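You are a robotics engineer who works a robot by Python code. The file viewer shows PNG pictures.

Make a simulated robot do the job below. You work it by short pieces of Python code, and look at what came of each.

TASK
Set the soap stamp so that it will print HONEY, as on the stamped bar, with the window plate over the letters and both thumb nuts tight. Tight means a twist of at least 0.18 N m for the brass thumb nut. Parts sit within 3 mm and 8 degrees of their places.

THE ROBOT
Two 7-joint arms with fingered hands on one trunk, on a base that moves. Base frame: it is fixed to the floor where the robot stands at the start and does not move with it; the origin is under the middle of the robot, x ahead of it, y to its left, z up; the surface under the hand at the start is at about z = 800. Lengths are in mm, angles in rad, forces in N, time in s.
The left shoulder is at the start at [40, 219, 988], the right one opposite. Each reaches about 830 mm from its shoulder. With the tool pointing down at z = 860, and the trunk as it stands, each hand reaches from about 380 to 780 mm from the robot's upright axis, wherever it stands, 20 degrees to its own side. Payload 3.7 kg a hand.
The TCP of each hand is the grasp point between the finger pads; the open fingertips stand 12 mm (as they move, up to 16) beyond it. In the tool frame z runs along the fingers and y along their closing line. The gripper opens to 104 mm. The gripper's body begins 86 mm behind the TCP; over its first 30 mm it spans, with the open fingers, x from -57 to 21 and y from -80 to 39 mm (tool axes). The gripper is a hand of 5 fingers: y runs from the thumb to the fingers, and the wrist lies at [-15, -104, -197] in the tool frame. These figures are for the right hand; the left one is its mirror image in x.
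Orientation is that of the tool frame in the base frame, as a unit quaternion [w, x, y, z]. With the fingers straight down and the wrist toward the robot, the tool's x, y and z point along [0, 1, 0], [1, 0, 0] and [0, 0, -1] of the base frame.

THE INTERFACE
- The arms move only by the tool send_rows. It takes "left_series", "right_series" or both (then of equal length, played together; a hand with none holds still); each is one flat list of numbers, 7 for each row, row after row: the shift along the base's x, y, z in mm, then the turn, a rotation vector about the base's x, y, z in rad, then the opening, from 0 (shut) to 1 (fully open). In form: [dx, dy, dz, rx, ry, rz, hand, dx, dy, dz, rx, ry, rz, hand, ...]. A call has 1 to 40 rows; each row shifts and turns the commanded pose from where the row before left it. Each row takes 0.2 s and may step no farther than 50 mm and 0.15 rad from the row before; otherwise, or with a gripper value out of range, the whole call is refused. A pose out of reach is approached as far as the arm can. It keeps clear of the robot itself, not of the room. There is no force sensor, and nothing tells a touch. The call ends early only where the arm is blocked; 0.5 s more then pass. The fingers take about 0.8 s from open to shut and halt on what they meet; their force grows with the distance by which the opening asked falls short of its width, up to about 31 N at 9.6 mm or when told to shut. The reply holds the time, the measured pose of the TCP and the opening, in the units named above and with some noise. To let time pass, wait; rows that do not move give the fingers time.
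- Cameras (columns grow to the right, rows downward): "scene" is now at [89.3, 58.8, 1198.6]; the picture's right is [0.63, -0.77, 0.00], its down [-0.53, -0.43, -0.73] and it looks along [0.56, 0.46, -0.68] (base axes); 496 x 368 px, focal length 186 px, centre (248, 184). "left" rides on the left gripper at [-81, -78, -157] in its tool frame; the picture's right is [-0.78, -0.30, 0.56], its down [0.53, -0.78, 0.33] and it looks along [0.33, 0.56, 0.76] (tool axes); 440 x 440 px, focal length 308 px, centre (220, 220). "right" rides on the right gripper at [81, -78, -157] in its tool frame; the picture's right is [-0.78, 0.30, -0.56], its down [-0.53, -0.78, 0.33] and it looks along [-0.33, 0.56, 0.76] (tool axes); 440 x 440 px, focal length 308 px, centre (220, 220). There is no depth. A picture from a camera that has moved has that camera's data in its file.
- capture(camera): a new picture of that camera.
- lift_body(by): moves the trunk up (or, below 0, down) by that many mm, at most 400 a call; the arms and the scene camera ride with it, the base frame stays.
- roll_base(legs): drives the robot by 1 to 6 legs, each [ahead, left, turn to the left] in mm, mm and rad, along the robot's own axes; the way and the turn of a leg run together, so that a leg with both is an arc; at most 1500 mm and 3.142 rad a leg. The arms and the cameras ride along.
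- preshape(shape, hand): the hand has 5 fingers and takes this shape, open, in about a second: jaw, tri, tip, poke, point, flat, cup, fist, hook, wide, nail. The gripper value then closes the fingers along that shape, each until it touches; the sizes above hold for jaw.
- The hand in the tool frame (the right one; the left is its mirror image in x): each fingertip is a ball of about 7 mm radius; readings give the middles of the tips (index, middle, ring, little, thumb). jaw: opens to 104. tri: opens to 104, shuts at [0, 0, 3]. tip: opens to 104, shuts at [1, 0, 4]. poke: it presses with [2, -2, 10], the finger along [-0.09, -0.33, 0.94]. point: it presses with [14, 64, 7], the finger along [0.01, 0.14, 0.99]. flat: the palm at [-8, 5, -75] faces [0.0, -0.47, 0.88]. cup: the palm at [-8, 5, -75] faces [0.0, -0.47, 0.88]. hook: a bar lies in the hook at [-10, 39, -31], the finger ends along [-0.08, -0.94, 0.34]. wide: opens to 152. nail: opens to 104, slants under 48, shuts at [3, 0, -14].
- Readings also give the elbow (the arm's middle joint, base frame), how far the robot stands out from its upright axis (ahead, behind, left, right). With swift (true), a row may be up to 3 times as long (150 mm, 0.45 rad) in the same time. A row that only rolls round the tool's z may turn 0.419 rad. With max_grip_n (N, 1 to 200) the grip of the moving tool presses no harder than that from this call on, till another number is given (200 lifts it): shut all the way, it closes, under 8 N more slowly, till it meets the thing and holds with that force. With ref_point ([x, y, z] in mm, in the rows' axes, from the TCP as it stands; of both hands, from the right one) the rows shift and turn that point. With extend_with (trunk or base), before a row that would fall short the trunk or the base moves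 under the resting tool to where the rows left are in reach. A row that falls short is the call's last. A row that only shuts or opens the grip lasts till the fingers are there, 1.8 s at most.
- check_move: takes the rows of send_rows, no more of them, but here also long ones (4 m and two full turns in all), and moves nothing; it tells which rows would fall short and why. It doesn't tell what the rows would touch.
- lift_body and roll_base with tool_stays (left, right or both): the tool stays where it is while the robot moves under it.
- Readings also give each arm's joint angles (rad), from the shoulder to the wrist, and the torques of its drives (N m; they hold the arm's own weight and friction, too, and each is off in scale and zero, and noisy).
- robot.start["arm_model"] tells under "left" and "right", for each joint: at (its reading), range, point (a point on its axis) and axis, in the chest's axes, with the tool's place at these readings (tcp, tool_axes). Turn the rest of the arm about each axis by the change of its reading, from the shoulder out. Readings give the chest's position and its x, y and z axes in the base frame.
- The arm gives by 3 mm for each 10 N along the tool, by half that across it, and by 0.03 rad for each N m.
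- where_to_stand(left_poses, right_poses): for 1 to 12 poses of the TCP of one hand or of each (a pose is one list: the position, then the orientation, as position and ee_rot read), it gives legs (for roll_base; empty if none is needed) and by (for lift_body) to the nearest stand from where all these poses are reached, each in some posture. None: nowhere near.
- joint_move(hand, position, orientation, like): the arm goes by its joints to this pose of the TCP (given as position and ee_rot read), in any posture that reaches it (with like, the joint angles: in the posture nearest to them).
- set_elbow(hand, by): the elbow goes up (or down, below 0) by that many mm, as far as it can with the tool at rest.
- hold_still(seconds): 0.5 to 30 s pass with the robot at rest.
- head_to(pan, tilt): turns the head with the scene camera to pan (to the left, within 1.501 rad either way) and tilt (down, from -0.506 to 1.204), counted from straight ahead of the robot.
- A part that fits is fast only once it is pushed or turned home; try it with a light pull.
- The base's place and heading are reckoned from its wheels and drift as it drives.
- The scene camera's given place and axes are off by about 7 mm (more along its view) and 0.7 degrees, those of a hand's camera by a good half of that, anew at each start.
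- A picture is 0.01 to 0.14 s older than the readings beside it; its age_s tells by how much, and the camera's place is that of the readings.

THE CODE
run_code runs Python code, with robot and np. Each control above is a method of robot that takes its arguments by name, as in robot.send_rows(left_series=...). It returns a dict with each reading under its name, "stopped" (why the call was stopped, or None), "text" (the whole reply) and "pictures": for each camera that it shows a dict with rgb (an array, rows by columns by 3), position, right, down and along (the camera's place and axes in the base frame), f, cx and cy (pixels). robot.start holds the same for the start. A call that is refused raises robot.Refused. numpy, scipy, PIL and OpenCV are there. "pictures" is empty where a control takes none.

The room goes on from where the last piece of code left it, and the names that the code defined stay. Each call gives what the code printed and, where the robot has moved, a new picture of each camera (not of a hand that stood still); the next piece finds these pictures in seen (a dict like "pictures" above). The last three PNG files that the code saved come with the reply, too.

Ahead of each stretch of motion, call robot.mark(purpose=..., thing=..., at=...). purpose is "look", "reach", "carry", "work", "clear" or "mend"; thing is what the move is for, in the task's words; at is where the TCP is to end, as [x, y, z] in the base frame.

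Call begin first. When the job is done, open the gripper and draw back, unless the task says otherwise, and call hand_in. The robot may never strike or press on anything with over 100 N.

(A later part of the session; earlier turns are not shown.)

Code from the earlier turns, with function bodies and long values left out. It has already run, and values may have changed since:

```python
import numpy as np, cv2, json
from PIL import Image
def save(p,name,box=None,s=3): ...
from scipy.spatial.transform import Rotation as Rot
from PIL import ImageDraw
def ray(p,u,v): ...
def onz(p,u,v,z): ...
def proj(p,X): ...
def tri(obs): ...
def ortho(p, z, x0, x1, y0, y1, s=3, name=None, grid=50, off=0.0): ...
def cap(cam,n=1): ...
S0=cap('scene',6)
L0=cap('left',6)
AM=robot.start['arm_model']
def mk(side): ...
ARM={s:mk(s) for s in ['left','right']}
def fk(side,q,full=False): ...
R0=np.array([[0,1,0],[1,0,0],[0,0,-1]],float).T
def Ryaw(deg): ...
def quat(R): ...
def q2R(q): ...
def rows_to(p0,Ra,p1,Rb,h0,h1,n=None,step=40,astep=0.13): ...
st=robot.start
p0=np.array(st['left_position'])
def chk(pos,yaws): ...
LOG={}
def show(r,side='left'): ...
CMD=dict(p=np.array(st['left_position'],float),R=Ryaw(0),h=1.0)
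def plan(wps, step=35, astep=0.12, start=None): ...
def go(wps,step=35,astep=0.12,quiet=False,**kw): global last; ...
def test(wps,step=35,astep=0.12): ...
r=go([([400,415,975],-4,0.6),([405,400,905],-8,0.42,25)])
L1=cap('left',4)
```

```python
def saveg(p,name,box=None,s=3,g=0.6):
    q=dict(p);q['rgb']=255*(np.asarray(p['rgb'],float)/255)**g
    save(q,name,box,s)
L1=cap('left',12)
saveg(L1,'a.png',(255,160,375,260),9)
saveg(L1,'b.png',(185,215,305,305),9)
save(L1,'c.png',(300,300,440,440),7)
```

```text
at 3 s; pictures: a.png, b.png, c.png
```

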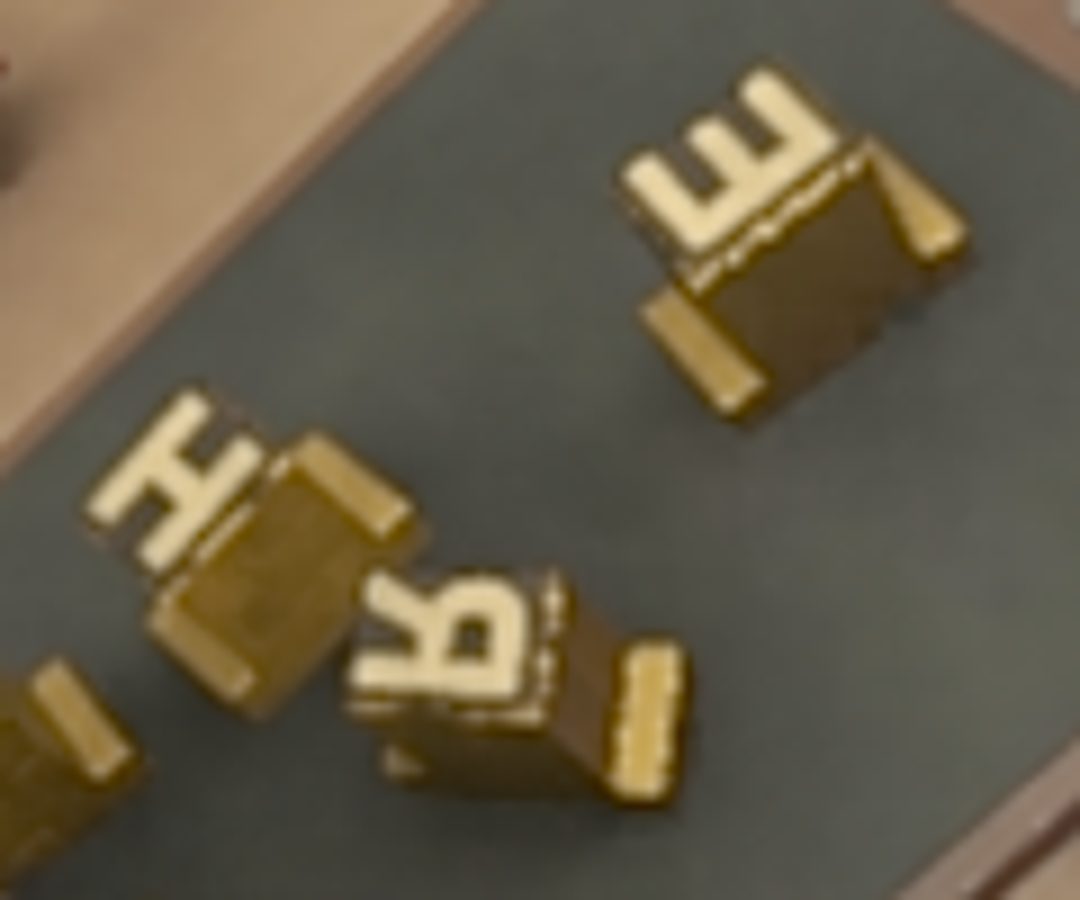

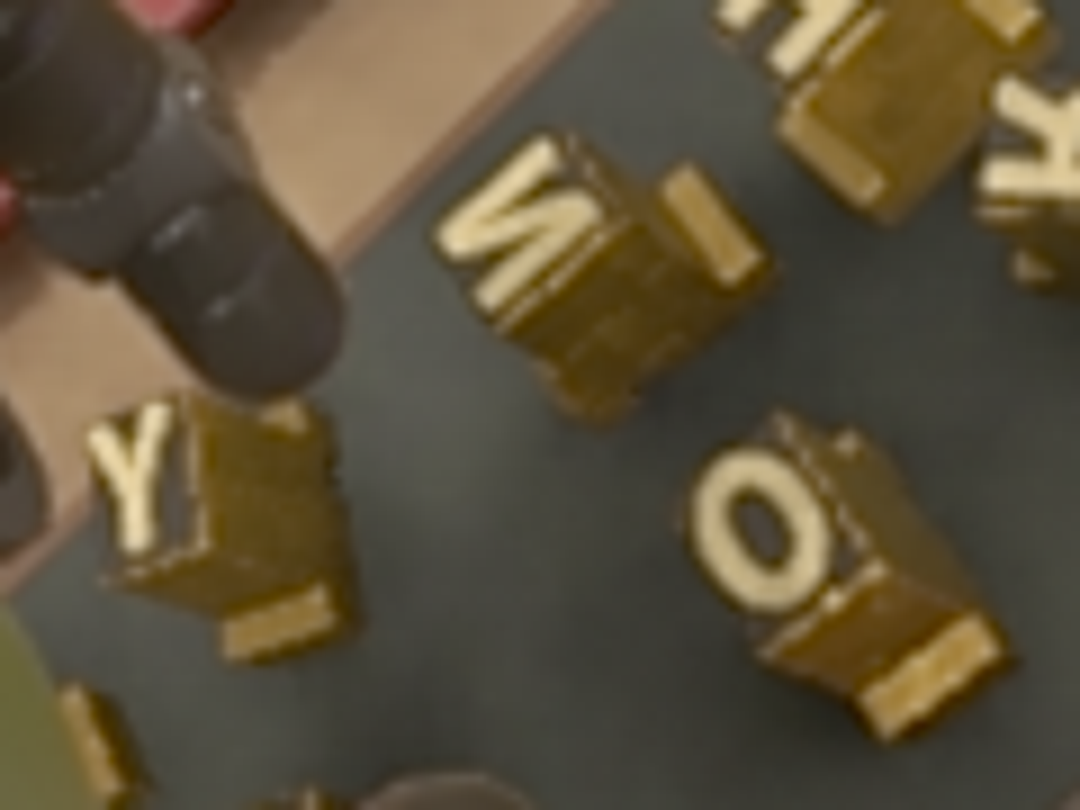

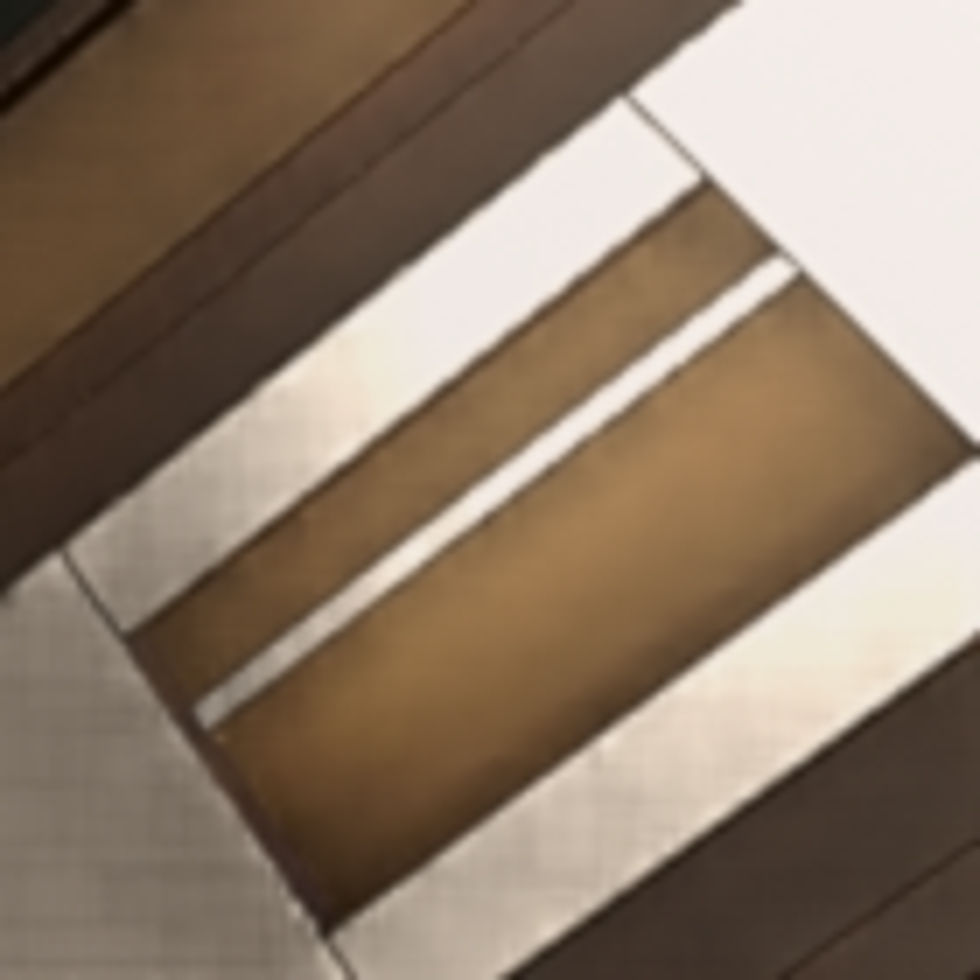

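```python
def rec(name,n=6):
    p=cap('left',n);p['tcp']=np.array(last['left_position'],float);p['R']=q2R(last['left_ee_rot']);p['cmd']=dict(p=CMD['p'].copy(),R=CMD['R'].copy());p['tips']=np.array(last['left_fingertips']);LOG[name]=p;return p
L0['tcp']=np.array(st['left_position'],float);L0['R']=q2R(st['left_ee_rot']);LOG['L0']=L0
L1=rec('L1',10)
for p in (L0,L1):
    C=np.array([p['right'],p['down'],p['along']]).T
    print(p['R'].T@(p['position']-p['tcp']),(p['R'].T@C).round(4).T.tolist())
def blob(p,u,v,r=4,dark=False):
    g=np.asarray(p['rgb'],float).mean(2)
    if dark: g=-g
    for it in range(3):
        yy,xx=np.mgrid[0:g.shape[0],0:g.shape[1]]
        m=((xx+.5-u)**2+(yy+.5-v)**2)<r*r
        w=g[m]-np.percentile(g[m],35);w=np.clip(w,0,None)
        u=((xx+.5)[m]*w).sum()/w.sum();v=((yy+.5)[m]*w).sum()/w.sum()
    return u,v
prs={'Ea':((255+912/6,180+180/6),(255+618/9,160+172/9)),'Eb':((255+985/6,180+143/6),(255+768/9,160+65/9)),'Ec':((255+1017/6,180+185/6),(255+842/9,160+137/9)),'Ed':((255+945/6,180+228/6),(255+692/9,160+253/9)),
'O':((255+613/6,180+550/6),(185+762/9,215+530/9)),
'phole':(blob(L0,325.3,185.4,4,True),blob(L1,234.5,166.7,4,True)),
'hscrewFL':(blob(L0,327.2,363,5),blob(L1,246,414.4,6)),
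'chanFL':((970/2.5,884/2.5),(300+125/7,300+635/7)),
'chanNL':((1017/2.5,943/2.5),(300+325/7,300+935/7)),
'seamFL':((955/2.5,858/2.5),(300+65/7,300+550/7)),
'rib':((988/2.5,897/2.5),(300+205/7,300+718/7)),
'matNL':((752/2.5,860/2.5),(532/2.5,972/2.5)),
'matFR':((1036/2.5,420/2.5),(849/2.5,318/2.5)),
}
for k,(a,b) in prs.items():
    X,e=tri([(L0,*a),(L1,*b)]);print(k,X.round(1),e)
ortho(L1,833,280,500,260,500,4.5,'a.png',off=.5,grid=20)
ortho(L0,833,280,500,260,500,4.5,'b.png',off=.5,grid=20)
```

```text
[ -82.94153606  -75.5        -155.965995  ] [[-0.776, -0.2961, 0.5569], [0.5341, -0.778, 0.3308], [0.3355, 0.5542, 0.7619]]
[ -81.94890268  -76.29684532 -157.30768812] [[-0.776, -0.2958, 0.557], [0.5342, -0.7777, 0.3313], [0.3351, 0.5547, 0.7616]]
Ea [450.5 311.4 848.7] [array([-0.2,  0.2]), array([ 0.2, -0.2])]
Eb [451.6 296.9 844.6] [array([ 0.3, -0.3]), array([-0.4,  0.5])]
Ec [442.5 297.  843.1] [array([ 0.5, -0.4]), array([-0.6,  0.7])]
Ed [440.  311.9 848.4] [array([ 0., -0.]), array([-0.1,  0.1])]
O [419.3 390.6 839.6] [array([ 0.1, -0.6]), array([-0. ,  0.9])]
phole [548.6 366.6 821.9] [array([ 0.2, -0.4]), array([-0.2,  0.5])]
hscrewFL [349.4 479.  805.7] [array([-0.2, -0.6]), array([0.3, 0.9])]
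chanFL [335.2 409.5 823.3] [array([-0.9, -1.8]), array([1.3, 2.9])]
chanNL [309.1 405.  829. ] [array([-0.4, -0.6]), array([0.7, 0.9])]
seamFL [344.8 409.  827.5] [array([-0.3, -0.7]), array([0.5, 1.2])]
rib [327.3 405.9 825. ] [array([-0.4, -0.6]), array([0.6, 1. ])]
matNL [380.  498.9 808.1] [array([-0.1, -0.4]), array([0.2, 0.6])]
matFR [508.7 266.7 807.4] [array([ 1. , -0.6]), array([-1.1,  1.1])]
at 3 s; pictures: a.png, b.png
```

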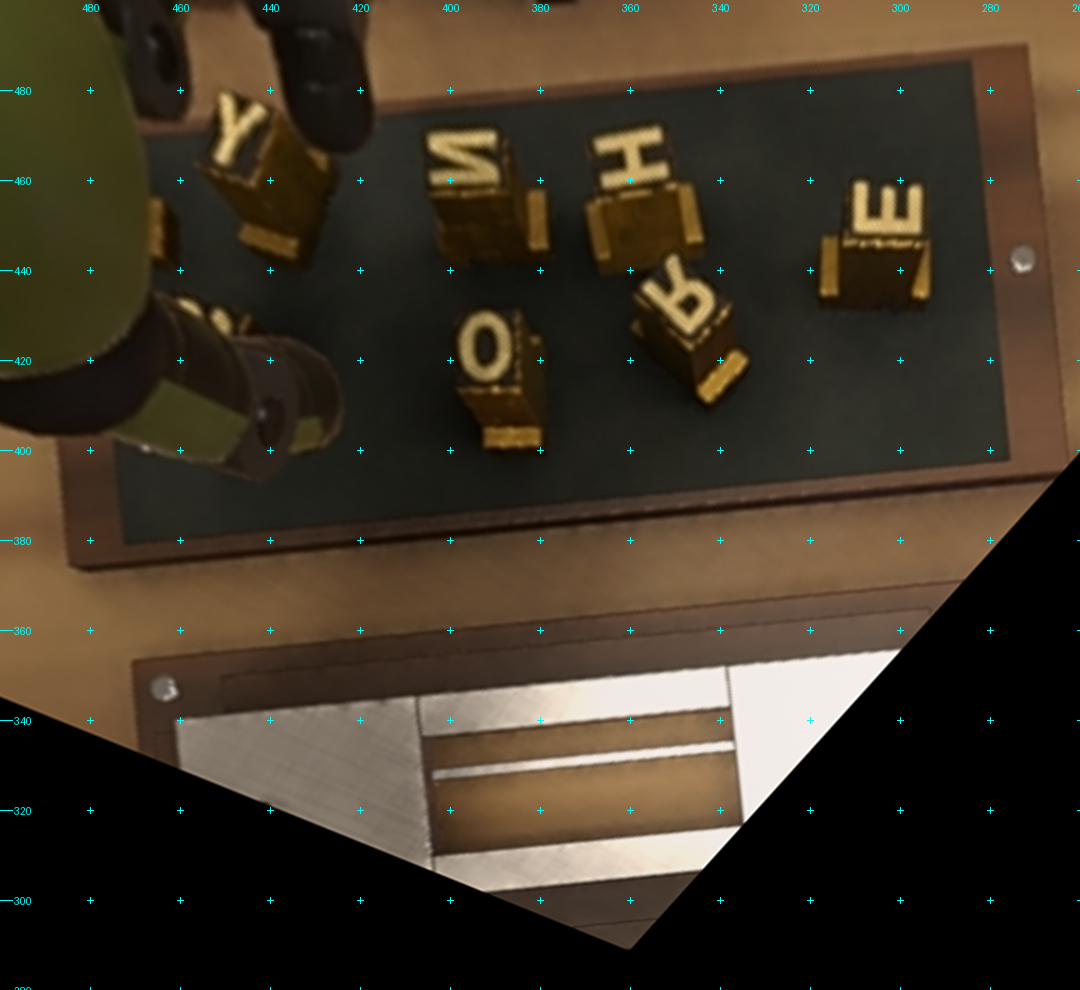

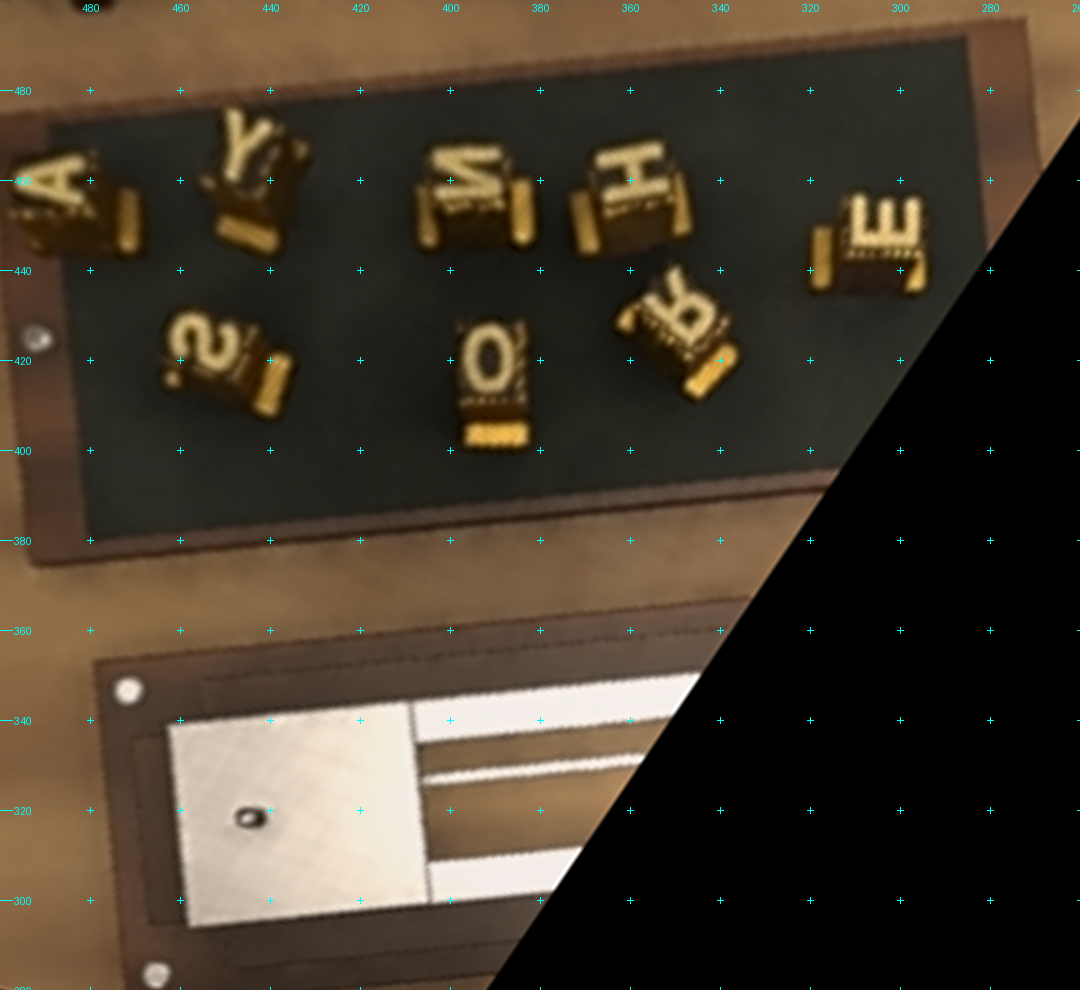

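```python
from scipy.optimize import least_squares
a=[(632,625),(693,597),(711,622),(648,652)];b=[(858,700),(975,615),(1002,655),(885,740)]
for u,v in zip(a,b):
    print(tri([(L0,255+u[0]/6,180+u[1]/6),(L1,185+v[0]/9,215+v[1]/9)]))
LD=dict(w=13.,b=18.,f=25.5,hf=5.,hb=29.,ht=31.)
def box_edges(x0,x1,y0,y1,z0,z1):
    c=np.array([[x,y,z] for x in(x0,x1) for y in(y0,y1) for z in(z0,z1)],float)
    return [(c[i],c[j]) for i in range(8) for j in range(i) if (np.abs(c[i]-c[j])>1e-9).sum()==1]
def letter_edges(x,y,z,yaw,D=None,R=None):
    D=D or LD
    E=box_edges(-D['b']/2,D['b']/2,-D['w']/2,D['w']/2,D['hf'],D['hb'])+box_edges(-D['f']/2,D['f']/2,-D['w']/2,D['w']/2,0,D['hf'])
    if R is None: R=Rot.from_euler('z',yaw,degrees=True).as_matrix()
    return [(R@a+[x,y,z],R@b+[x,y,z]) for a,b in E]
def overlay(p,edges,name,box,s,g=0.65,pts=(),col=(0,255,255)):
    im=Image.fromarray((255*(np.clip(np.asarray(p['rgb'],float),0,255)/255)**g).astype(np.uint8)).crop(box)
    im=im.resize((int(im.width*s),int(im.height*s)),Image.BICUBIC);d=ImageDraw.Draw(im)
    for a,b in edges:
        A=(proj(p,a)-box[:2])*s;B=(proj(p,b)-box[:2])*s
        d.line([tuple(A),tuple(B)],fill=col,width=1)
    for X in pts:
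        A=(proj(p,X)-box[:2])*s;d.ellipse([A[0]-3,A[1]-3,A[0]+3,A[1]+3],outline=(255,0,255))
    if name: im.save(name)
    return im
LP=dict(Y=[464,440,808,-15],N=[461,396,808,90],H=[459,360,808,98],E=[445,304,808,90],O=[419.3,390.6,808,1])
E=sum([letter_edges(*v) for v in LP.values()],[])
overlay(L1,E,'a.png',(185,205,305,305),9)
overlay(L0,E,'b.png',(280,195,440,295),7)
overlay(L1,E,'c.png',(255,160,375,260),9)
```

```text
(array([410.24370258, 397.01068397, 817.86830251]), [array([-0. , -0.2]), array([0. , 0.3])])
(array([410.85118765, 384.20589338, 815.01251103]), [array([ 0. , -0.6]), array([0. , 0.8])])
(array([404.53058983, 383.45459953, 819.19138695]), [array([ 0.1, -0.9]), array([0. , 1.4])])
(array([404.40973766, 396.57386218, 819.97595722]), [array([-0. , -0.8]), array([0.1, 1.1])])
at 3 s; pictures: a.png, b.png, c.png
```

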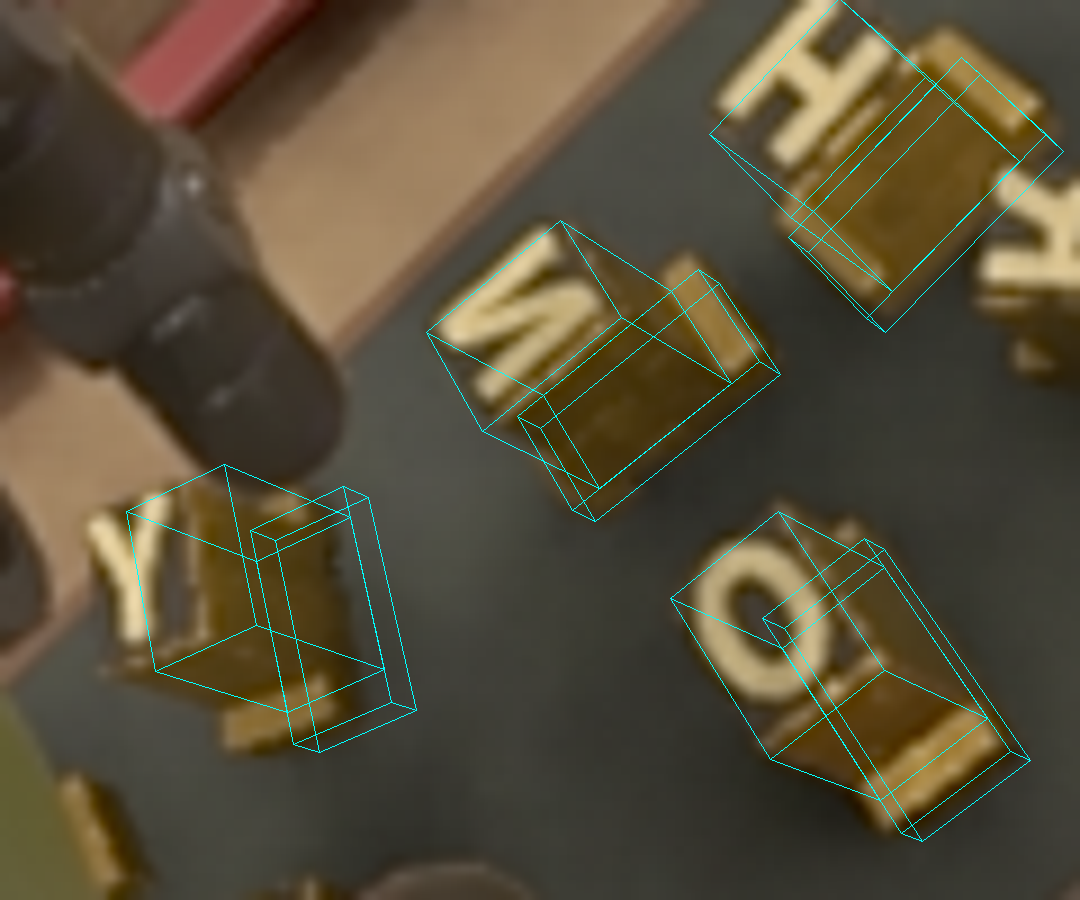

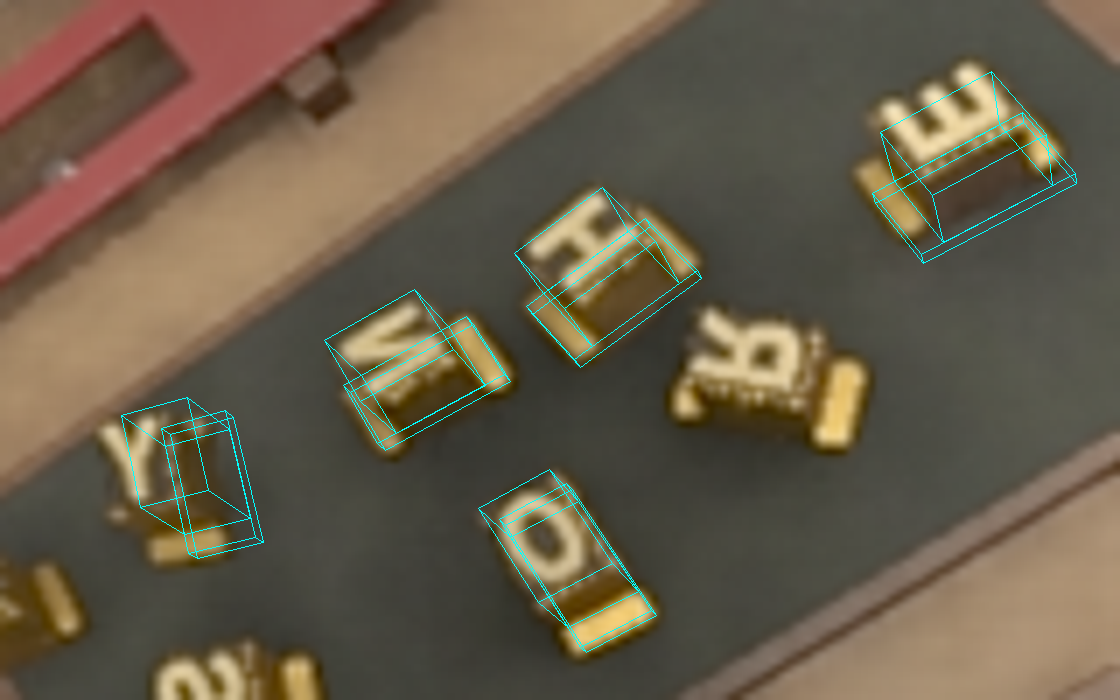

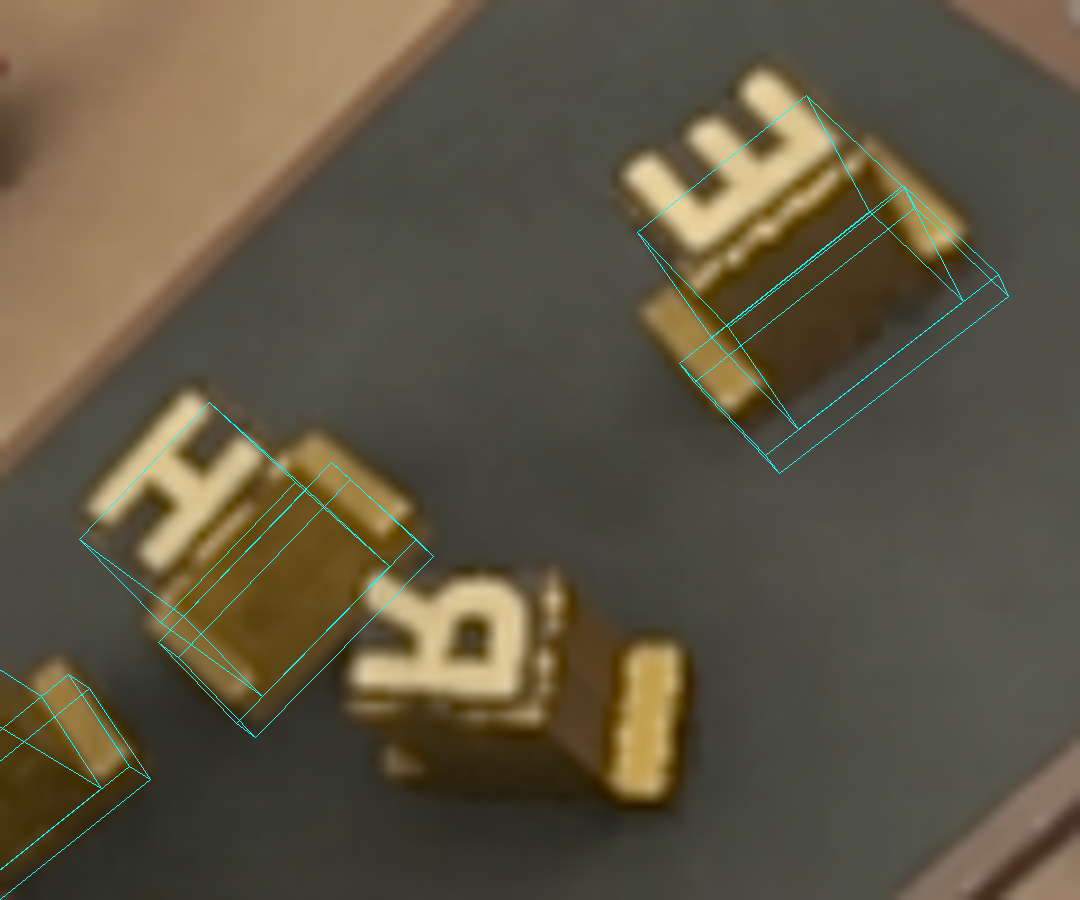

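```python
robot.mark(purpose='reach',thing='letter Y',at=[464,444,868])
r=go([([464,444,868],-15,0.42,22)])
L2=rec('L2',10)
saveg(L2,'a.png',None,2.5,0.7)
saveg(L2,'b.png',(180,230,300,340),9)
```

```text
t 4.7 stopped None pos [463.7, 443.4, 868.6] yaw -15.0 zax [ 0.006 -0.001 -1.   ] w 44.1
 tips [[0.0, 28.8, 3.9], [10.0, -4.3, -47.6], [25.8, -6.4, -55.3], [37.1, -7.8, -61.4], [-0.1, -30.6, 3.4]] 
 q [-0.206, 1.813, 0.25, 1.73, 1.847, -0.92, -0.061] elbow [75.1, 525.8, 1060.8] 
 tau [8.64, 15.07, 8.41, -1.1, -0.05, 0.68, 0.08] chest [1.4, 1.8, 987.8] base [2.3, -0.8, 0.003]
at 5 s; pictures: scene, left, a.png, b.png
```

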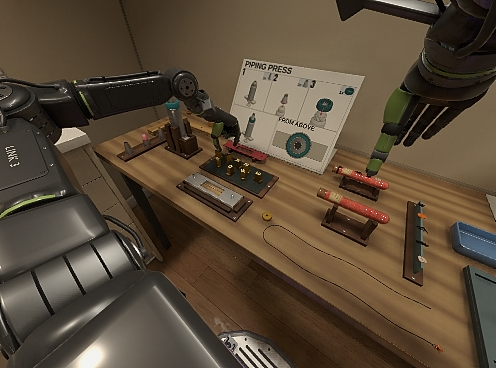

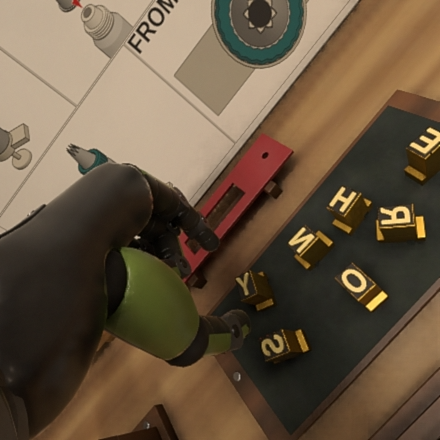

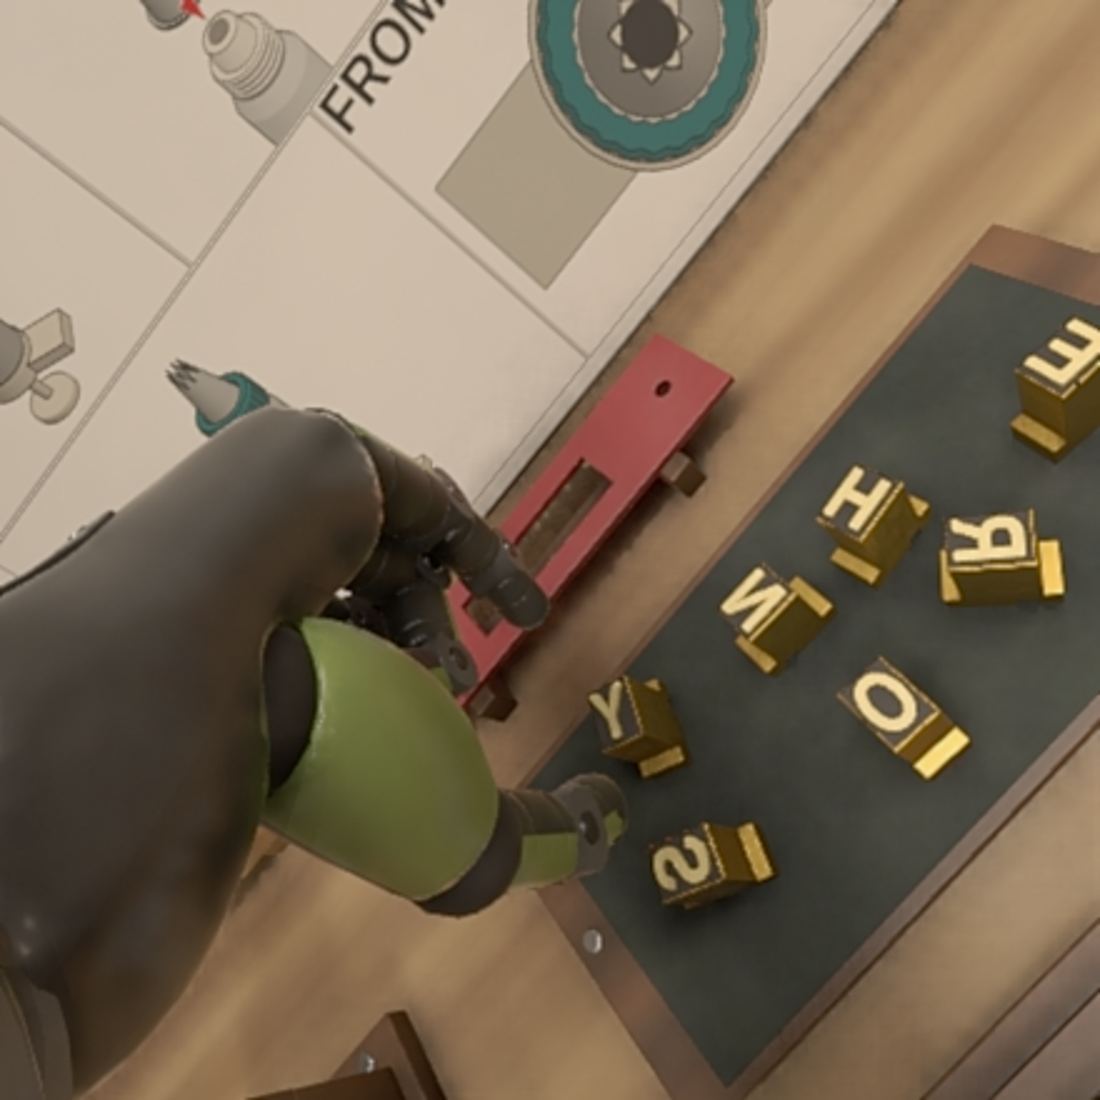

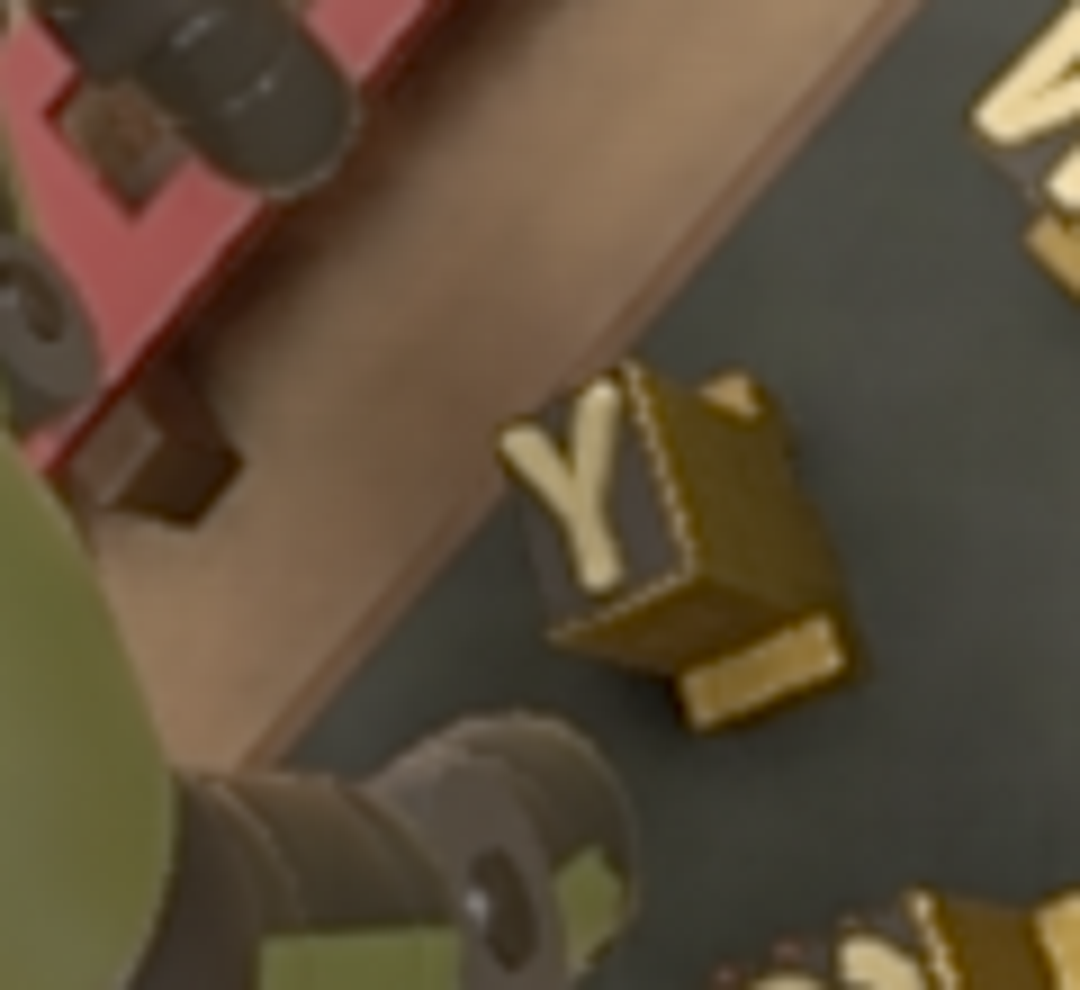

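```python
saveg(L2,'a.png',(280,175,380,280),10,0.6)
saveg(L2,'b.png',(325,195,435,320),9,0.6)
saveg(L2,'c.png',(180,80,440,260),4,0.7)
```

```text
at 5 s; pictures: a.png, b.png, c.png
```

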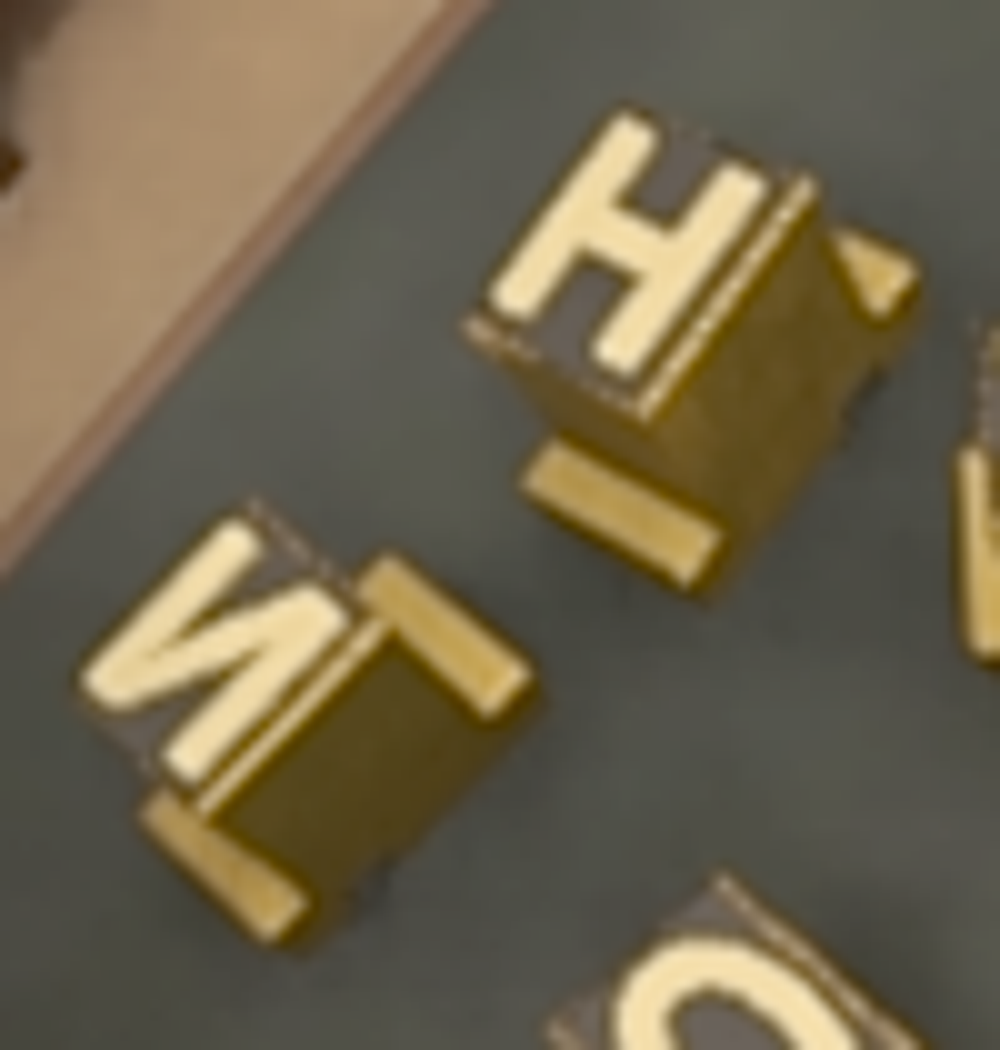

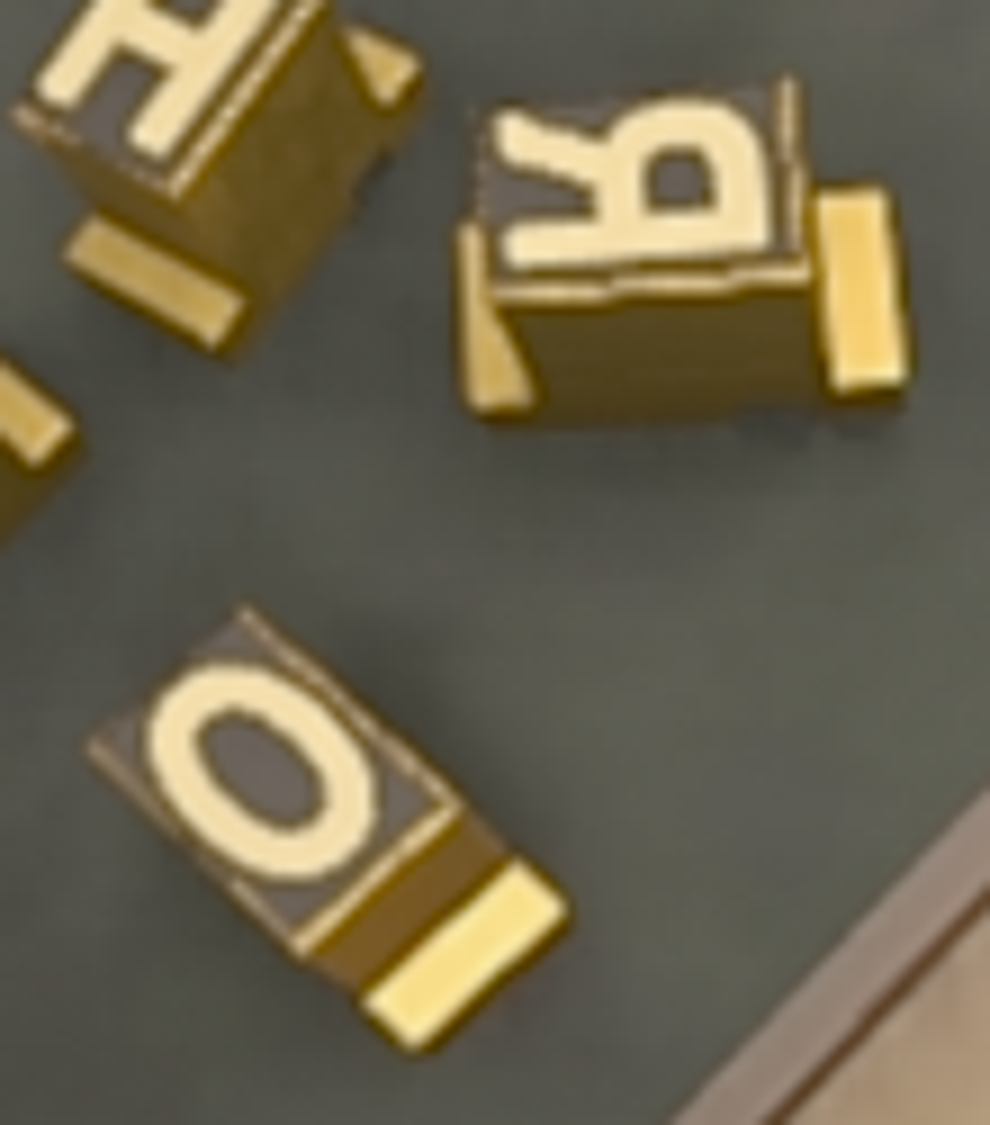

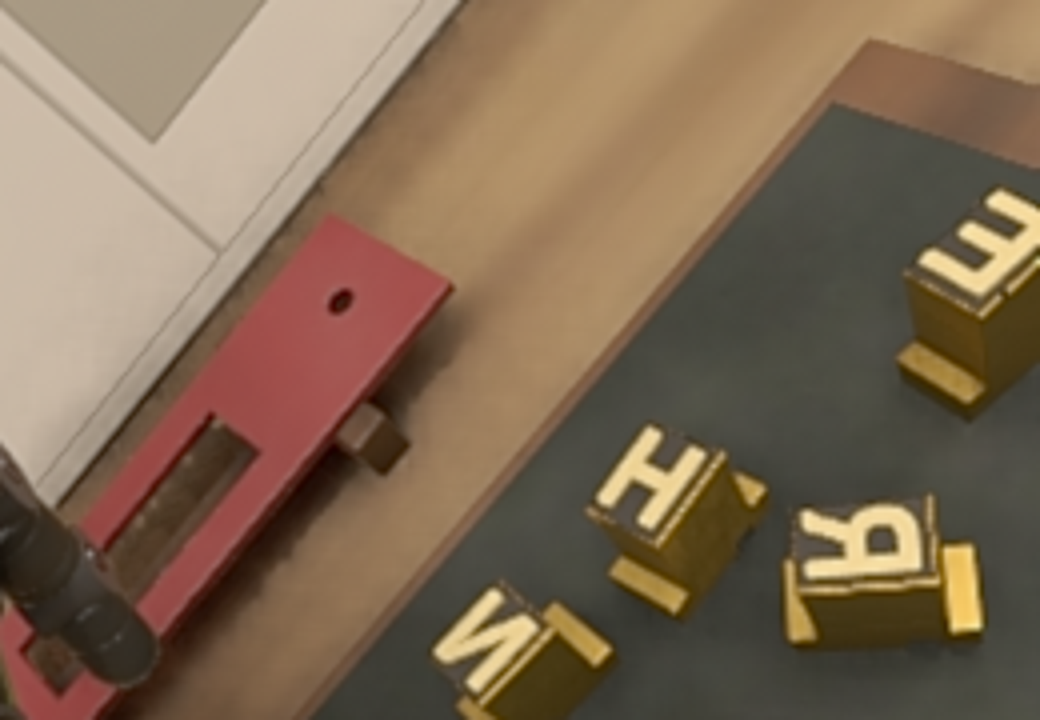

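```python
from scipy import ndimage as ndi
def glyph(p,u,v,r=16,thr=0.6,dbg=False):
    im=np.asarray(p['rgb'],float);s=4
    x0,y0=int(max(0,u-r)),int(max(0,v-r));x1,y1=int(min(im.shape[1],u+r)),int(min(im.shape[0],v+r))
    c=cv2.resize(im[y0:y1,x0:x1,2],None,fx=s,fy=s,interpolation=cv2.INTER_CUBIC)
    yy,xx=np.mgrid[0:c.shape[0],0:c.shape[1]];U=x0+(xx+.5)/s;V=y0+(yy+.5)/s
    near=(U-u)**2+(V-v)**2<(r*0.45)**2
    hi=np.percentile(c[near],92);lo=np.percentile(c,30)
    m=ndi.binary_opening(c>lo+thr*(hi-lo),iterations=2)
    lab,n=ndi.label(m);k=np.argmax([((lab==i)&near).sum() for i in range(1,n+1)])+1
    m=lab==k
    return U[m].mean(),V[m].mean()
OBS={}
def ob(f,view,uv,w=1.): OBS.setdefault(f,{})[view]=(float(uv[0]),float(uv[1]),w)
for f,d in dict(gY=dict(L0=(300,260),L1=(200,268),L2=(243,284)),gN=dict(L0=(336.5,245),L1=(243,240),L2=(301,240)),gH=dict(L0=(363.5,229.5),L1=(274.5,213.5),L2=(343,200)),gO=dict(L0=(357,272),L1=(270,274),L2=(354,281)),gE=dict(L0=(415,211),L1=(336,178)),gR=dict(L0=(386,245),L1=(304,231),L2=(396,215)),gS=dict(L0=(309,293),L2=(272,346))).items():
    for v,uv in d.items():
        g=glyph(LOG[v],*uv,r=14 if v=='L0' else 20);ob(f,v,g);print(f,v,np.round(g,1))
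ob('phR','L0',blob(L0,325.3,185.4,4,True));ob('phR','L1',blob(L1,234.5,166.7,4,True));ob('phR','L2',blob(L2,265,155,5,True))
ob('hsFL','L0',blob(L0,327.2,363,5));ob('hsFL','L1',blob(L1,246,414.4,6))
ob('msL','L0',blob(L0,283.3,306,5));ob('msL','L2',blob(L2,237,376.5,7))
ob('pdisc','L0',blob(L0,345,91.5,11,True),.5);ob('pdisc','L1',blob(L1,242,47,14,True),.5)
def corner(p,u,v,w=4):
    g=np.asarray(p['rgb'],np.float32).mean(2)
    c=np.array([[[u-.5,v-.5]]],np.float32)
    cv2.cornerSubPix(g,c,(w,w),(-1,-1),(3,40,0.01));return c[0,0]+.5
for f,d in dict(pg=dict(L0=(301,151),L1=(203,128),L2=(218.5,115.5)),pg2=dict(L0=(279,122),L1=(168,93.5),L2=(174.5,75)),matFR=dict(L0=(407,175),L1=(330,140),L2=(388,105.5)),matNL=dict(L0=(307,336),L1=(220,377),L2=(291,435))).items():
    for v,uv in d.items():
        g=corner(LOG[v],*uv);ob(f,v,g,.7);print(f,v,g.round(1))
MNT=dict(t=np.zeros(3),r=np.zeros(3),d={})
def corr(p,t=None,r=None,d=None):
    t=MNT['t'] if t is None else t;r=MNT['r'] if r is None else r
    C=np.array([p['right'],p['down'],p['along']]).T
    U_,_,Vt=np.linalg.svd(C);C=U_@Vt
    Rt=C@CT.T
    pos=p['position']+Rt@t;C2=C@Rot.from_rotvec(r).as_matrix()
    if d is not None:
        dR=Rot.from_rotvec(d[3:]).as_matrix();pos=p['tcp']+dR@(pos-p['tcp'])+d[:3];C2=dR@C2
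    q=dict(p);q.update(position=pos,right=C2[:,0],down=C2[:,1],along=C2[:,2]);return q
CT=L1['R'].T@np.array([L1['right'],L1['down'],L1['along']]).T
U_,_,Vt=np.linalg.svd(CT);CT=U_@Vt
PT={};TOBS=[]
def bundle(verbose=True,sp=0.35,sr=0.0015):
    feats=[f for f in OBS if len(OBS[f])>1];views=sorted({v for f in feats for v in OBS[f]})
    X0=[tri([(corr(LOG[v]),o[0],o[1]) for v,o in OBS[f].items()])[0] for f in feats]
    x0=np.concatenate([MNT['t'],MNT['r'],np.zeros(6*len(views)),np.ravel(X0)])
    def res(x,lab=False):
        t,r=x[:3],x[3:6];D=x[6:6+6*len(views)].reshape(-1,6);X=x[6+6*len(views):].reshape(-1,3)
        cams={v:corr(LOG[v],t,r,D[i]) for i,v in enumerate(views)};out=[];L=[]
        for f,Xf in zip(feats,X):
            for v,o in OBS[f].items():
                e=proj(cams[v],Xf)-o[:2];out+=list(e*o[2]/0.3);L.append((f,v,e))
        for v,Xt,uv,w in TOBS:
            p=LOG[v];e=proj(corr(p,t,r),p['tcp']+p['R']@Xt)-uv;out+=list(e*w/0.3);L.append(('tool',v,e))
        if lab: return L
        return np.concatenate([out,t/2.5,r/0.005,(D[:,:3]/sp).ravel(),(D[:,3:]/sr).ravel()])
    s=least_squares(res,x0,loss='soft_l1',f_scale=2,x_scale='jac');x=s.x
    MNT['t'],MNT['r']=x[:3],x[3:6];D=x[6:6+6*len(views)].reshape(-1,6);MNT['d']={v:D[i] for i,v in enumerate(views)}
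    for f,Xf in zip(feats,x[6+6*len(views):].reshape(-1,3)): PT[f]=Xf
    cov=np.linalg.inv(s.jac.T@s.jac);sd=np.sqrt(np.diag(cov))
    print('mount',x[:3].round(2),sd[:3].round(2),np.degrees(x[3:6]).round(2),np.degrees(sd[3:6]).round(2))
    L=res(x,True);print('rms',np.sqrt(np.mean([e**2 for _,_,e in L])).round(2),[(f,v,e.round(1).tolist()) for f,v,e in L if np.abs(e).max()>0.7])
    if verbose:
        for f in feats: print(f,PT[f].round(1))
        for v in views: print(v,MNT['d'][v][:3].round(2),np.degrees(MNT['d'][v][3:]).round(2))
def C(v): return corr(LOG[v],d=MNT['d'].get(v))
bundle()
for k in (0,4):
    X=L2['tcp']+L2['R']@L2['tips'][k];print((proj(L2,X)-[180,230])*9,(proj(C('L2'),X)-[180,230])*9)
```

```text
gY L0 [299.  259.8]
gY L1 [199.7 267.4]
gY L2 [244.  283.3]
gN L0 [335.9 244.8]
gN L1 [242.3 239.6]
gN L2 [301.6 239.9]
gH L0 [363.4 229.3]
gH L1 [274.5 213.3]
gH L2 [342.8 199.4]
gO L0 [357.5 271.8]
gO L1 [269.7 273.9]
gO L2 [354.2 280.9]
gE L0 [415.5 211.6]
gE L1 [336.8 178.5]
gR L0 [387.4 245.5]
gR L1 [304.9 231. ]
gR L2 [396.5 215.8]
gS L0 [308.8 293.3]
gS L2 [273.2 345.3]
pg L0 [301. 151.]
pg L1 [202.9 129.2]
pg L2 [218.2 116.4]
pg2 L0 [278.4 125. ]
pg2 L1 [167.   93.9]
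pg2 L2 [173.2  75.7]
matFR L0 [405.8 175.1]
matFR L1 [327.8 138.4]
matFR L2 [388.  105.5]
matNL L0 [307. 336.]
matNL L1 [220. 377.]
matNL L2 [290.6 435.5]
mount [ 0.1  -2.    0.02] [2.19 2.37 2.5 ] [ 0.08  0.22 -0.24] [0.21 0.19 0.25]
rms 0.28 [('pg2', 'L0', [0.8, -1.1]), ('matFR', 'L0', [0.4, 0.7]), ('matFR', 'L2', [-1.0, -0.7])]
gY [463.1 442.  841.3]
gN [456.4 393.3 841.7]
gH [457.1 357.5 840.8]
gO [416.4 388.7 841. ]
gE [445.3 302.8 841.4]
gR [427.2 346.6 840.6]
gS [421.8 451.9 834.8]
phR [547.9 365.3 819.8]
hsFL [347.1 476.4 806.9]
msL [429.6 497.  809.2]
pdisc [633.3 277.4 859.6]
pg [610.6 367.  836.6]
pg2 [635.3 369.9 884.1]
matFR [502.  279.4 811. ]
matNL [382.1 484.7 809.5]
L0 [ 0.12 -0.06 -0.05] [ 0.03 -0.02 -0.06]
L1 [-0.36 -0.15 -0.24] [-0.    0.04 -0.01]
L2 [0.21 0.22 0.31] [-0.06 -0.02  0.07]
[288.4328813  108.76833334] [276.3100294   90.98187775]
[550.42939591 873.0686992 ] [532.26804218 848.02235713]
at 5 s; pictures: none, as the robot has not moved
```

```python
TOBS.append(('L2',L2['tips'][0],np.array([180+280/9,230+115/9]),0.3))
del OBS['pg2']
bundle(False)
def Z(box,s,u,v): return np.array([box[0]+u/s,box[1]+v/s])
# local: +x letter top, +y letter's left; code: (kind,sx,sy) kind t=body top, i=foot inner, o=foot outer, b=bottom
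def lpt(D,k,sx,sy):
    return np.array([sx*(D['b'] if k in 'ti' else D['f'])/2,sy*D['w']/2,{'t':D['hb'],'i':D['hf'],'o':D['hf'],'b':0}[k]])
pk=[]
for k,sx,sy,u,v in [('t',1,-1,245,603),('t',1,1,83,745),('t',-1,1,297,958),('t',-1,-1,462,803),('i',-1,1,360,1000),('i',-1,-1,518,858),('o',-1,-1,572,908),('o',-1,1,415,1055)]: pk.append(('O','L2',k,sx,sy,Z((325,195),9,u,v)))
for k,sx,sy,u,v in [('t',-1,-1,645,422),('t',1,-1,817,185),('t',-1,1,462,325),('o',-1,1,520,487),('o',-1,-1,692,592),('i',-1,-1,725,537),('i',-1,1,555,437),('o',1,-1,920,275),('i',1,-1,883,322),('b',-1,-1,708,607)]: pk.append(('H','L2',k,sx,sy,Z((280,175),10,u,v)))
for k,sx,sy,u,v in [('t',1,1,205,818),('t',-1,1,392,625),('t',-1,-1,250,497),('o',-1,-1,388,552),('o',-1,1,535,675),('i',-1,1,488,722),('o',1,1,270,946),('i',1,1,310,905),('o',1,-1,140,820),('b',1,1,305,960)]: pk.append(('N','L2',k,sx,sy,Z((280,175),10,u,v)))
for k,sx,sy,u,v in [('t',-1,-1,697,578),('t',-1,1,548,637),('t',1,-1,632,360),('i',-1,1,678,678),('i',-1,-1,828,615),('o',-1,-1,848,668),('o',-1,1,698,730),('b',-1,-1,873,680)]: pk.append(('Y','L2',k,sx,sy,Z((180,230),9,u,v)))
for k,sx,sy,u,v in [('t',-1,-1,692,297),('t',1,-1,868,155),('o',-1,1,640,312),('o',-1,-1,735,418),('i',-1,-1,767,385),('o',1,-1,968,235),('i',1,-1,932,260),('b',-1,-1,745,435)]: pk.append(('E','L1',k,sx,sy,Z((255,160),9,u,v)))
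for k,sx,sy,u,v in [('t',-1,-1,883,570),('t',-1,1,758,657),('i',-1,1,858,700),('i',-1,-1,975,615),('o',-1,-1,1002,655),('o',-1,1,885,740)]: pk.append(('O','L1',k,sx,sy,Z((185,215),9,u,v)))
LP=dict(Y=[463,442,810,-15],N=[456,393,810,90],H=[457,357,810,-82],E=[445,303,810,-90],O=[416,389,810,1])
def fitletters():
    names=list(LP);keys=['w','b','f','hf','hb']
    x0=np.array([LD[k] for k in keys]+[810]+sum([[LP[n][0],LP[n][1],LP[n][3]] for n in names],[]),float)
    cams={v:C(v) for v in LOG}
    def res(x):
        D=dict(zip(keys,x[:5]));out=[]
        for n,v,k,sx,sy,uv in pk:
            a=x[6+3*names.index(n):][:3]
            X=Rot.from_euler('z',a[2],degrees=True).apply(lpt(D,k,sx,sy))+[a[0],a[1],x[5]]
            out+=list(proj(cams[v],X)-uv)
        for i,n in enumerate(names):
            if n in 'ONH': out+=list((x[6+3*i:8+3*i]-PT['g'+n][:2])*2)
        return np.array(out)
    s=least_squares(res,x0,loss='soft_l1',f_scale=.5);x=s.x
    LD.update(zip(keys,x[:5]))
    for i,n in enumerate(names): LP[n]=[x[6+3*i],x[7+3*i],x[5],x[8+3*i]]
    print({k:round(v,2) for k,v in LD.items()},{k:np.round(v,1).tolist() for k,v in LP.items()},np.sqrt(np.mean(res(x)**2)))
fitletters()
E=sum([letter_edges(*v) for v in LP.values()],[])
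overlay(C('L2'),E,'a.png',(225,170,405,320),6)
```

```text
mount [-0.07 -0.52 -1.01] [1.37 1.31 1.91] [ 0.12  0.28 -0.2 ] [0.19 0.16 0.24]
rms 0.23 [('matFR', 'L0', [0.5, 0.7]), ('matFR', 'L2', [-1.0, -0.6])]
{'w': np.float64(13.7), 'b': np.float64(17.49), 'f': np.float64(25.82), 'hf': np.float64(5.59), 'hb': np.float64(27.69), 'ht': 31.0} {'Y': [463.4, 441.7, 812.8, -19.9], 'N': [458.0, 392.8, 812.8, 92.7], 'H': [458.1, 357.0, 812.8, -79.2], 'E': [447.1, 302.2, 812.8, -91.0], 'O': [417.9, 388.0, 812.8, 0.4]} 0.3433088518176471
at 5 s; pictures: a.png
```

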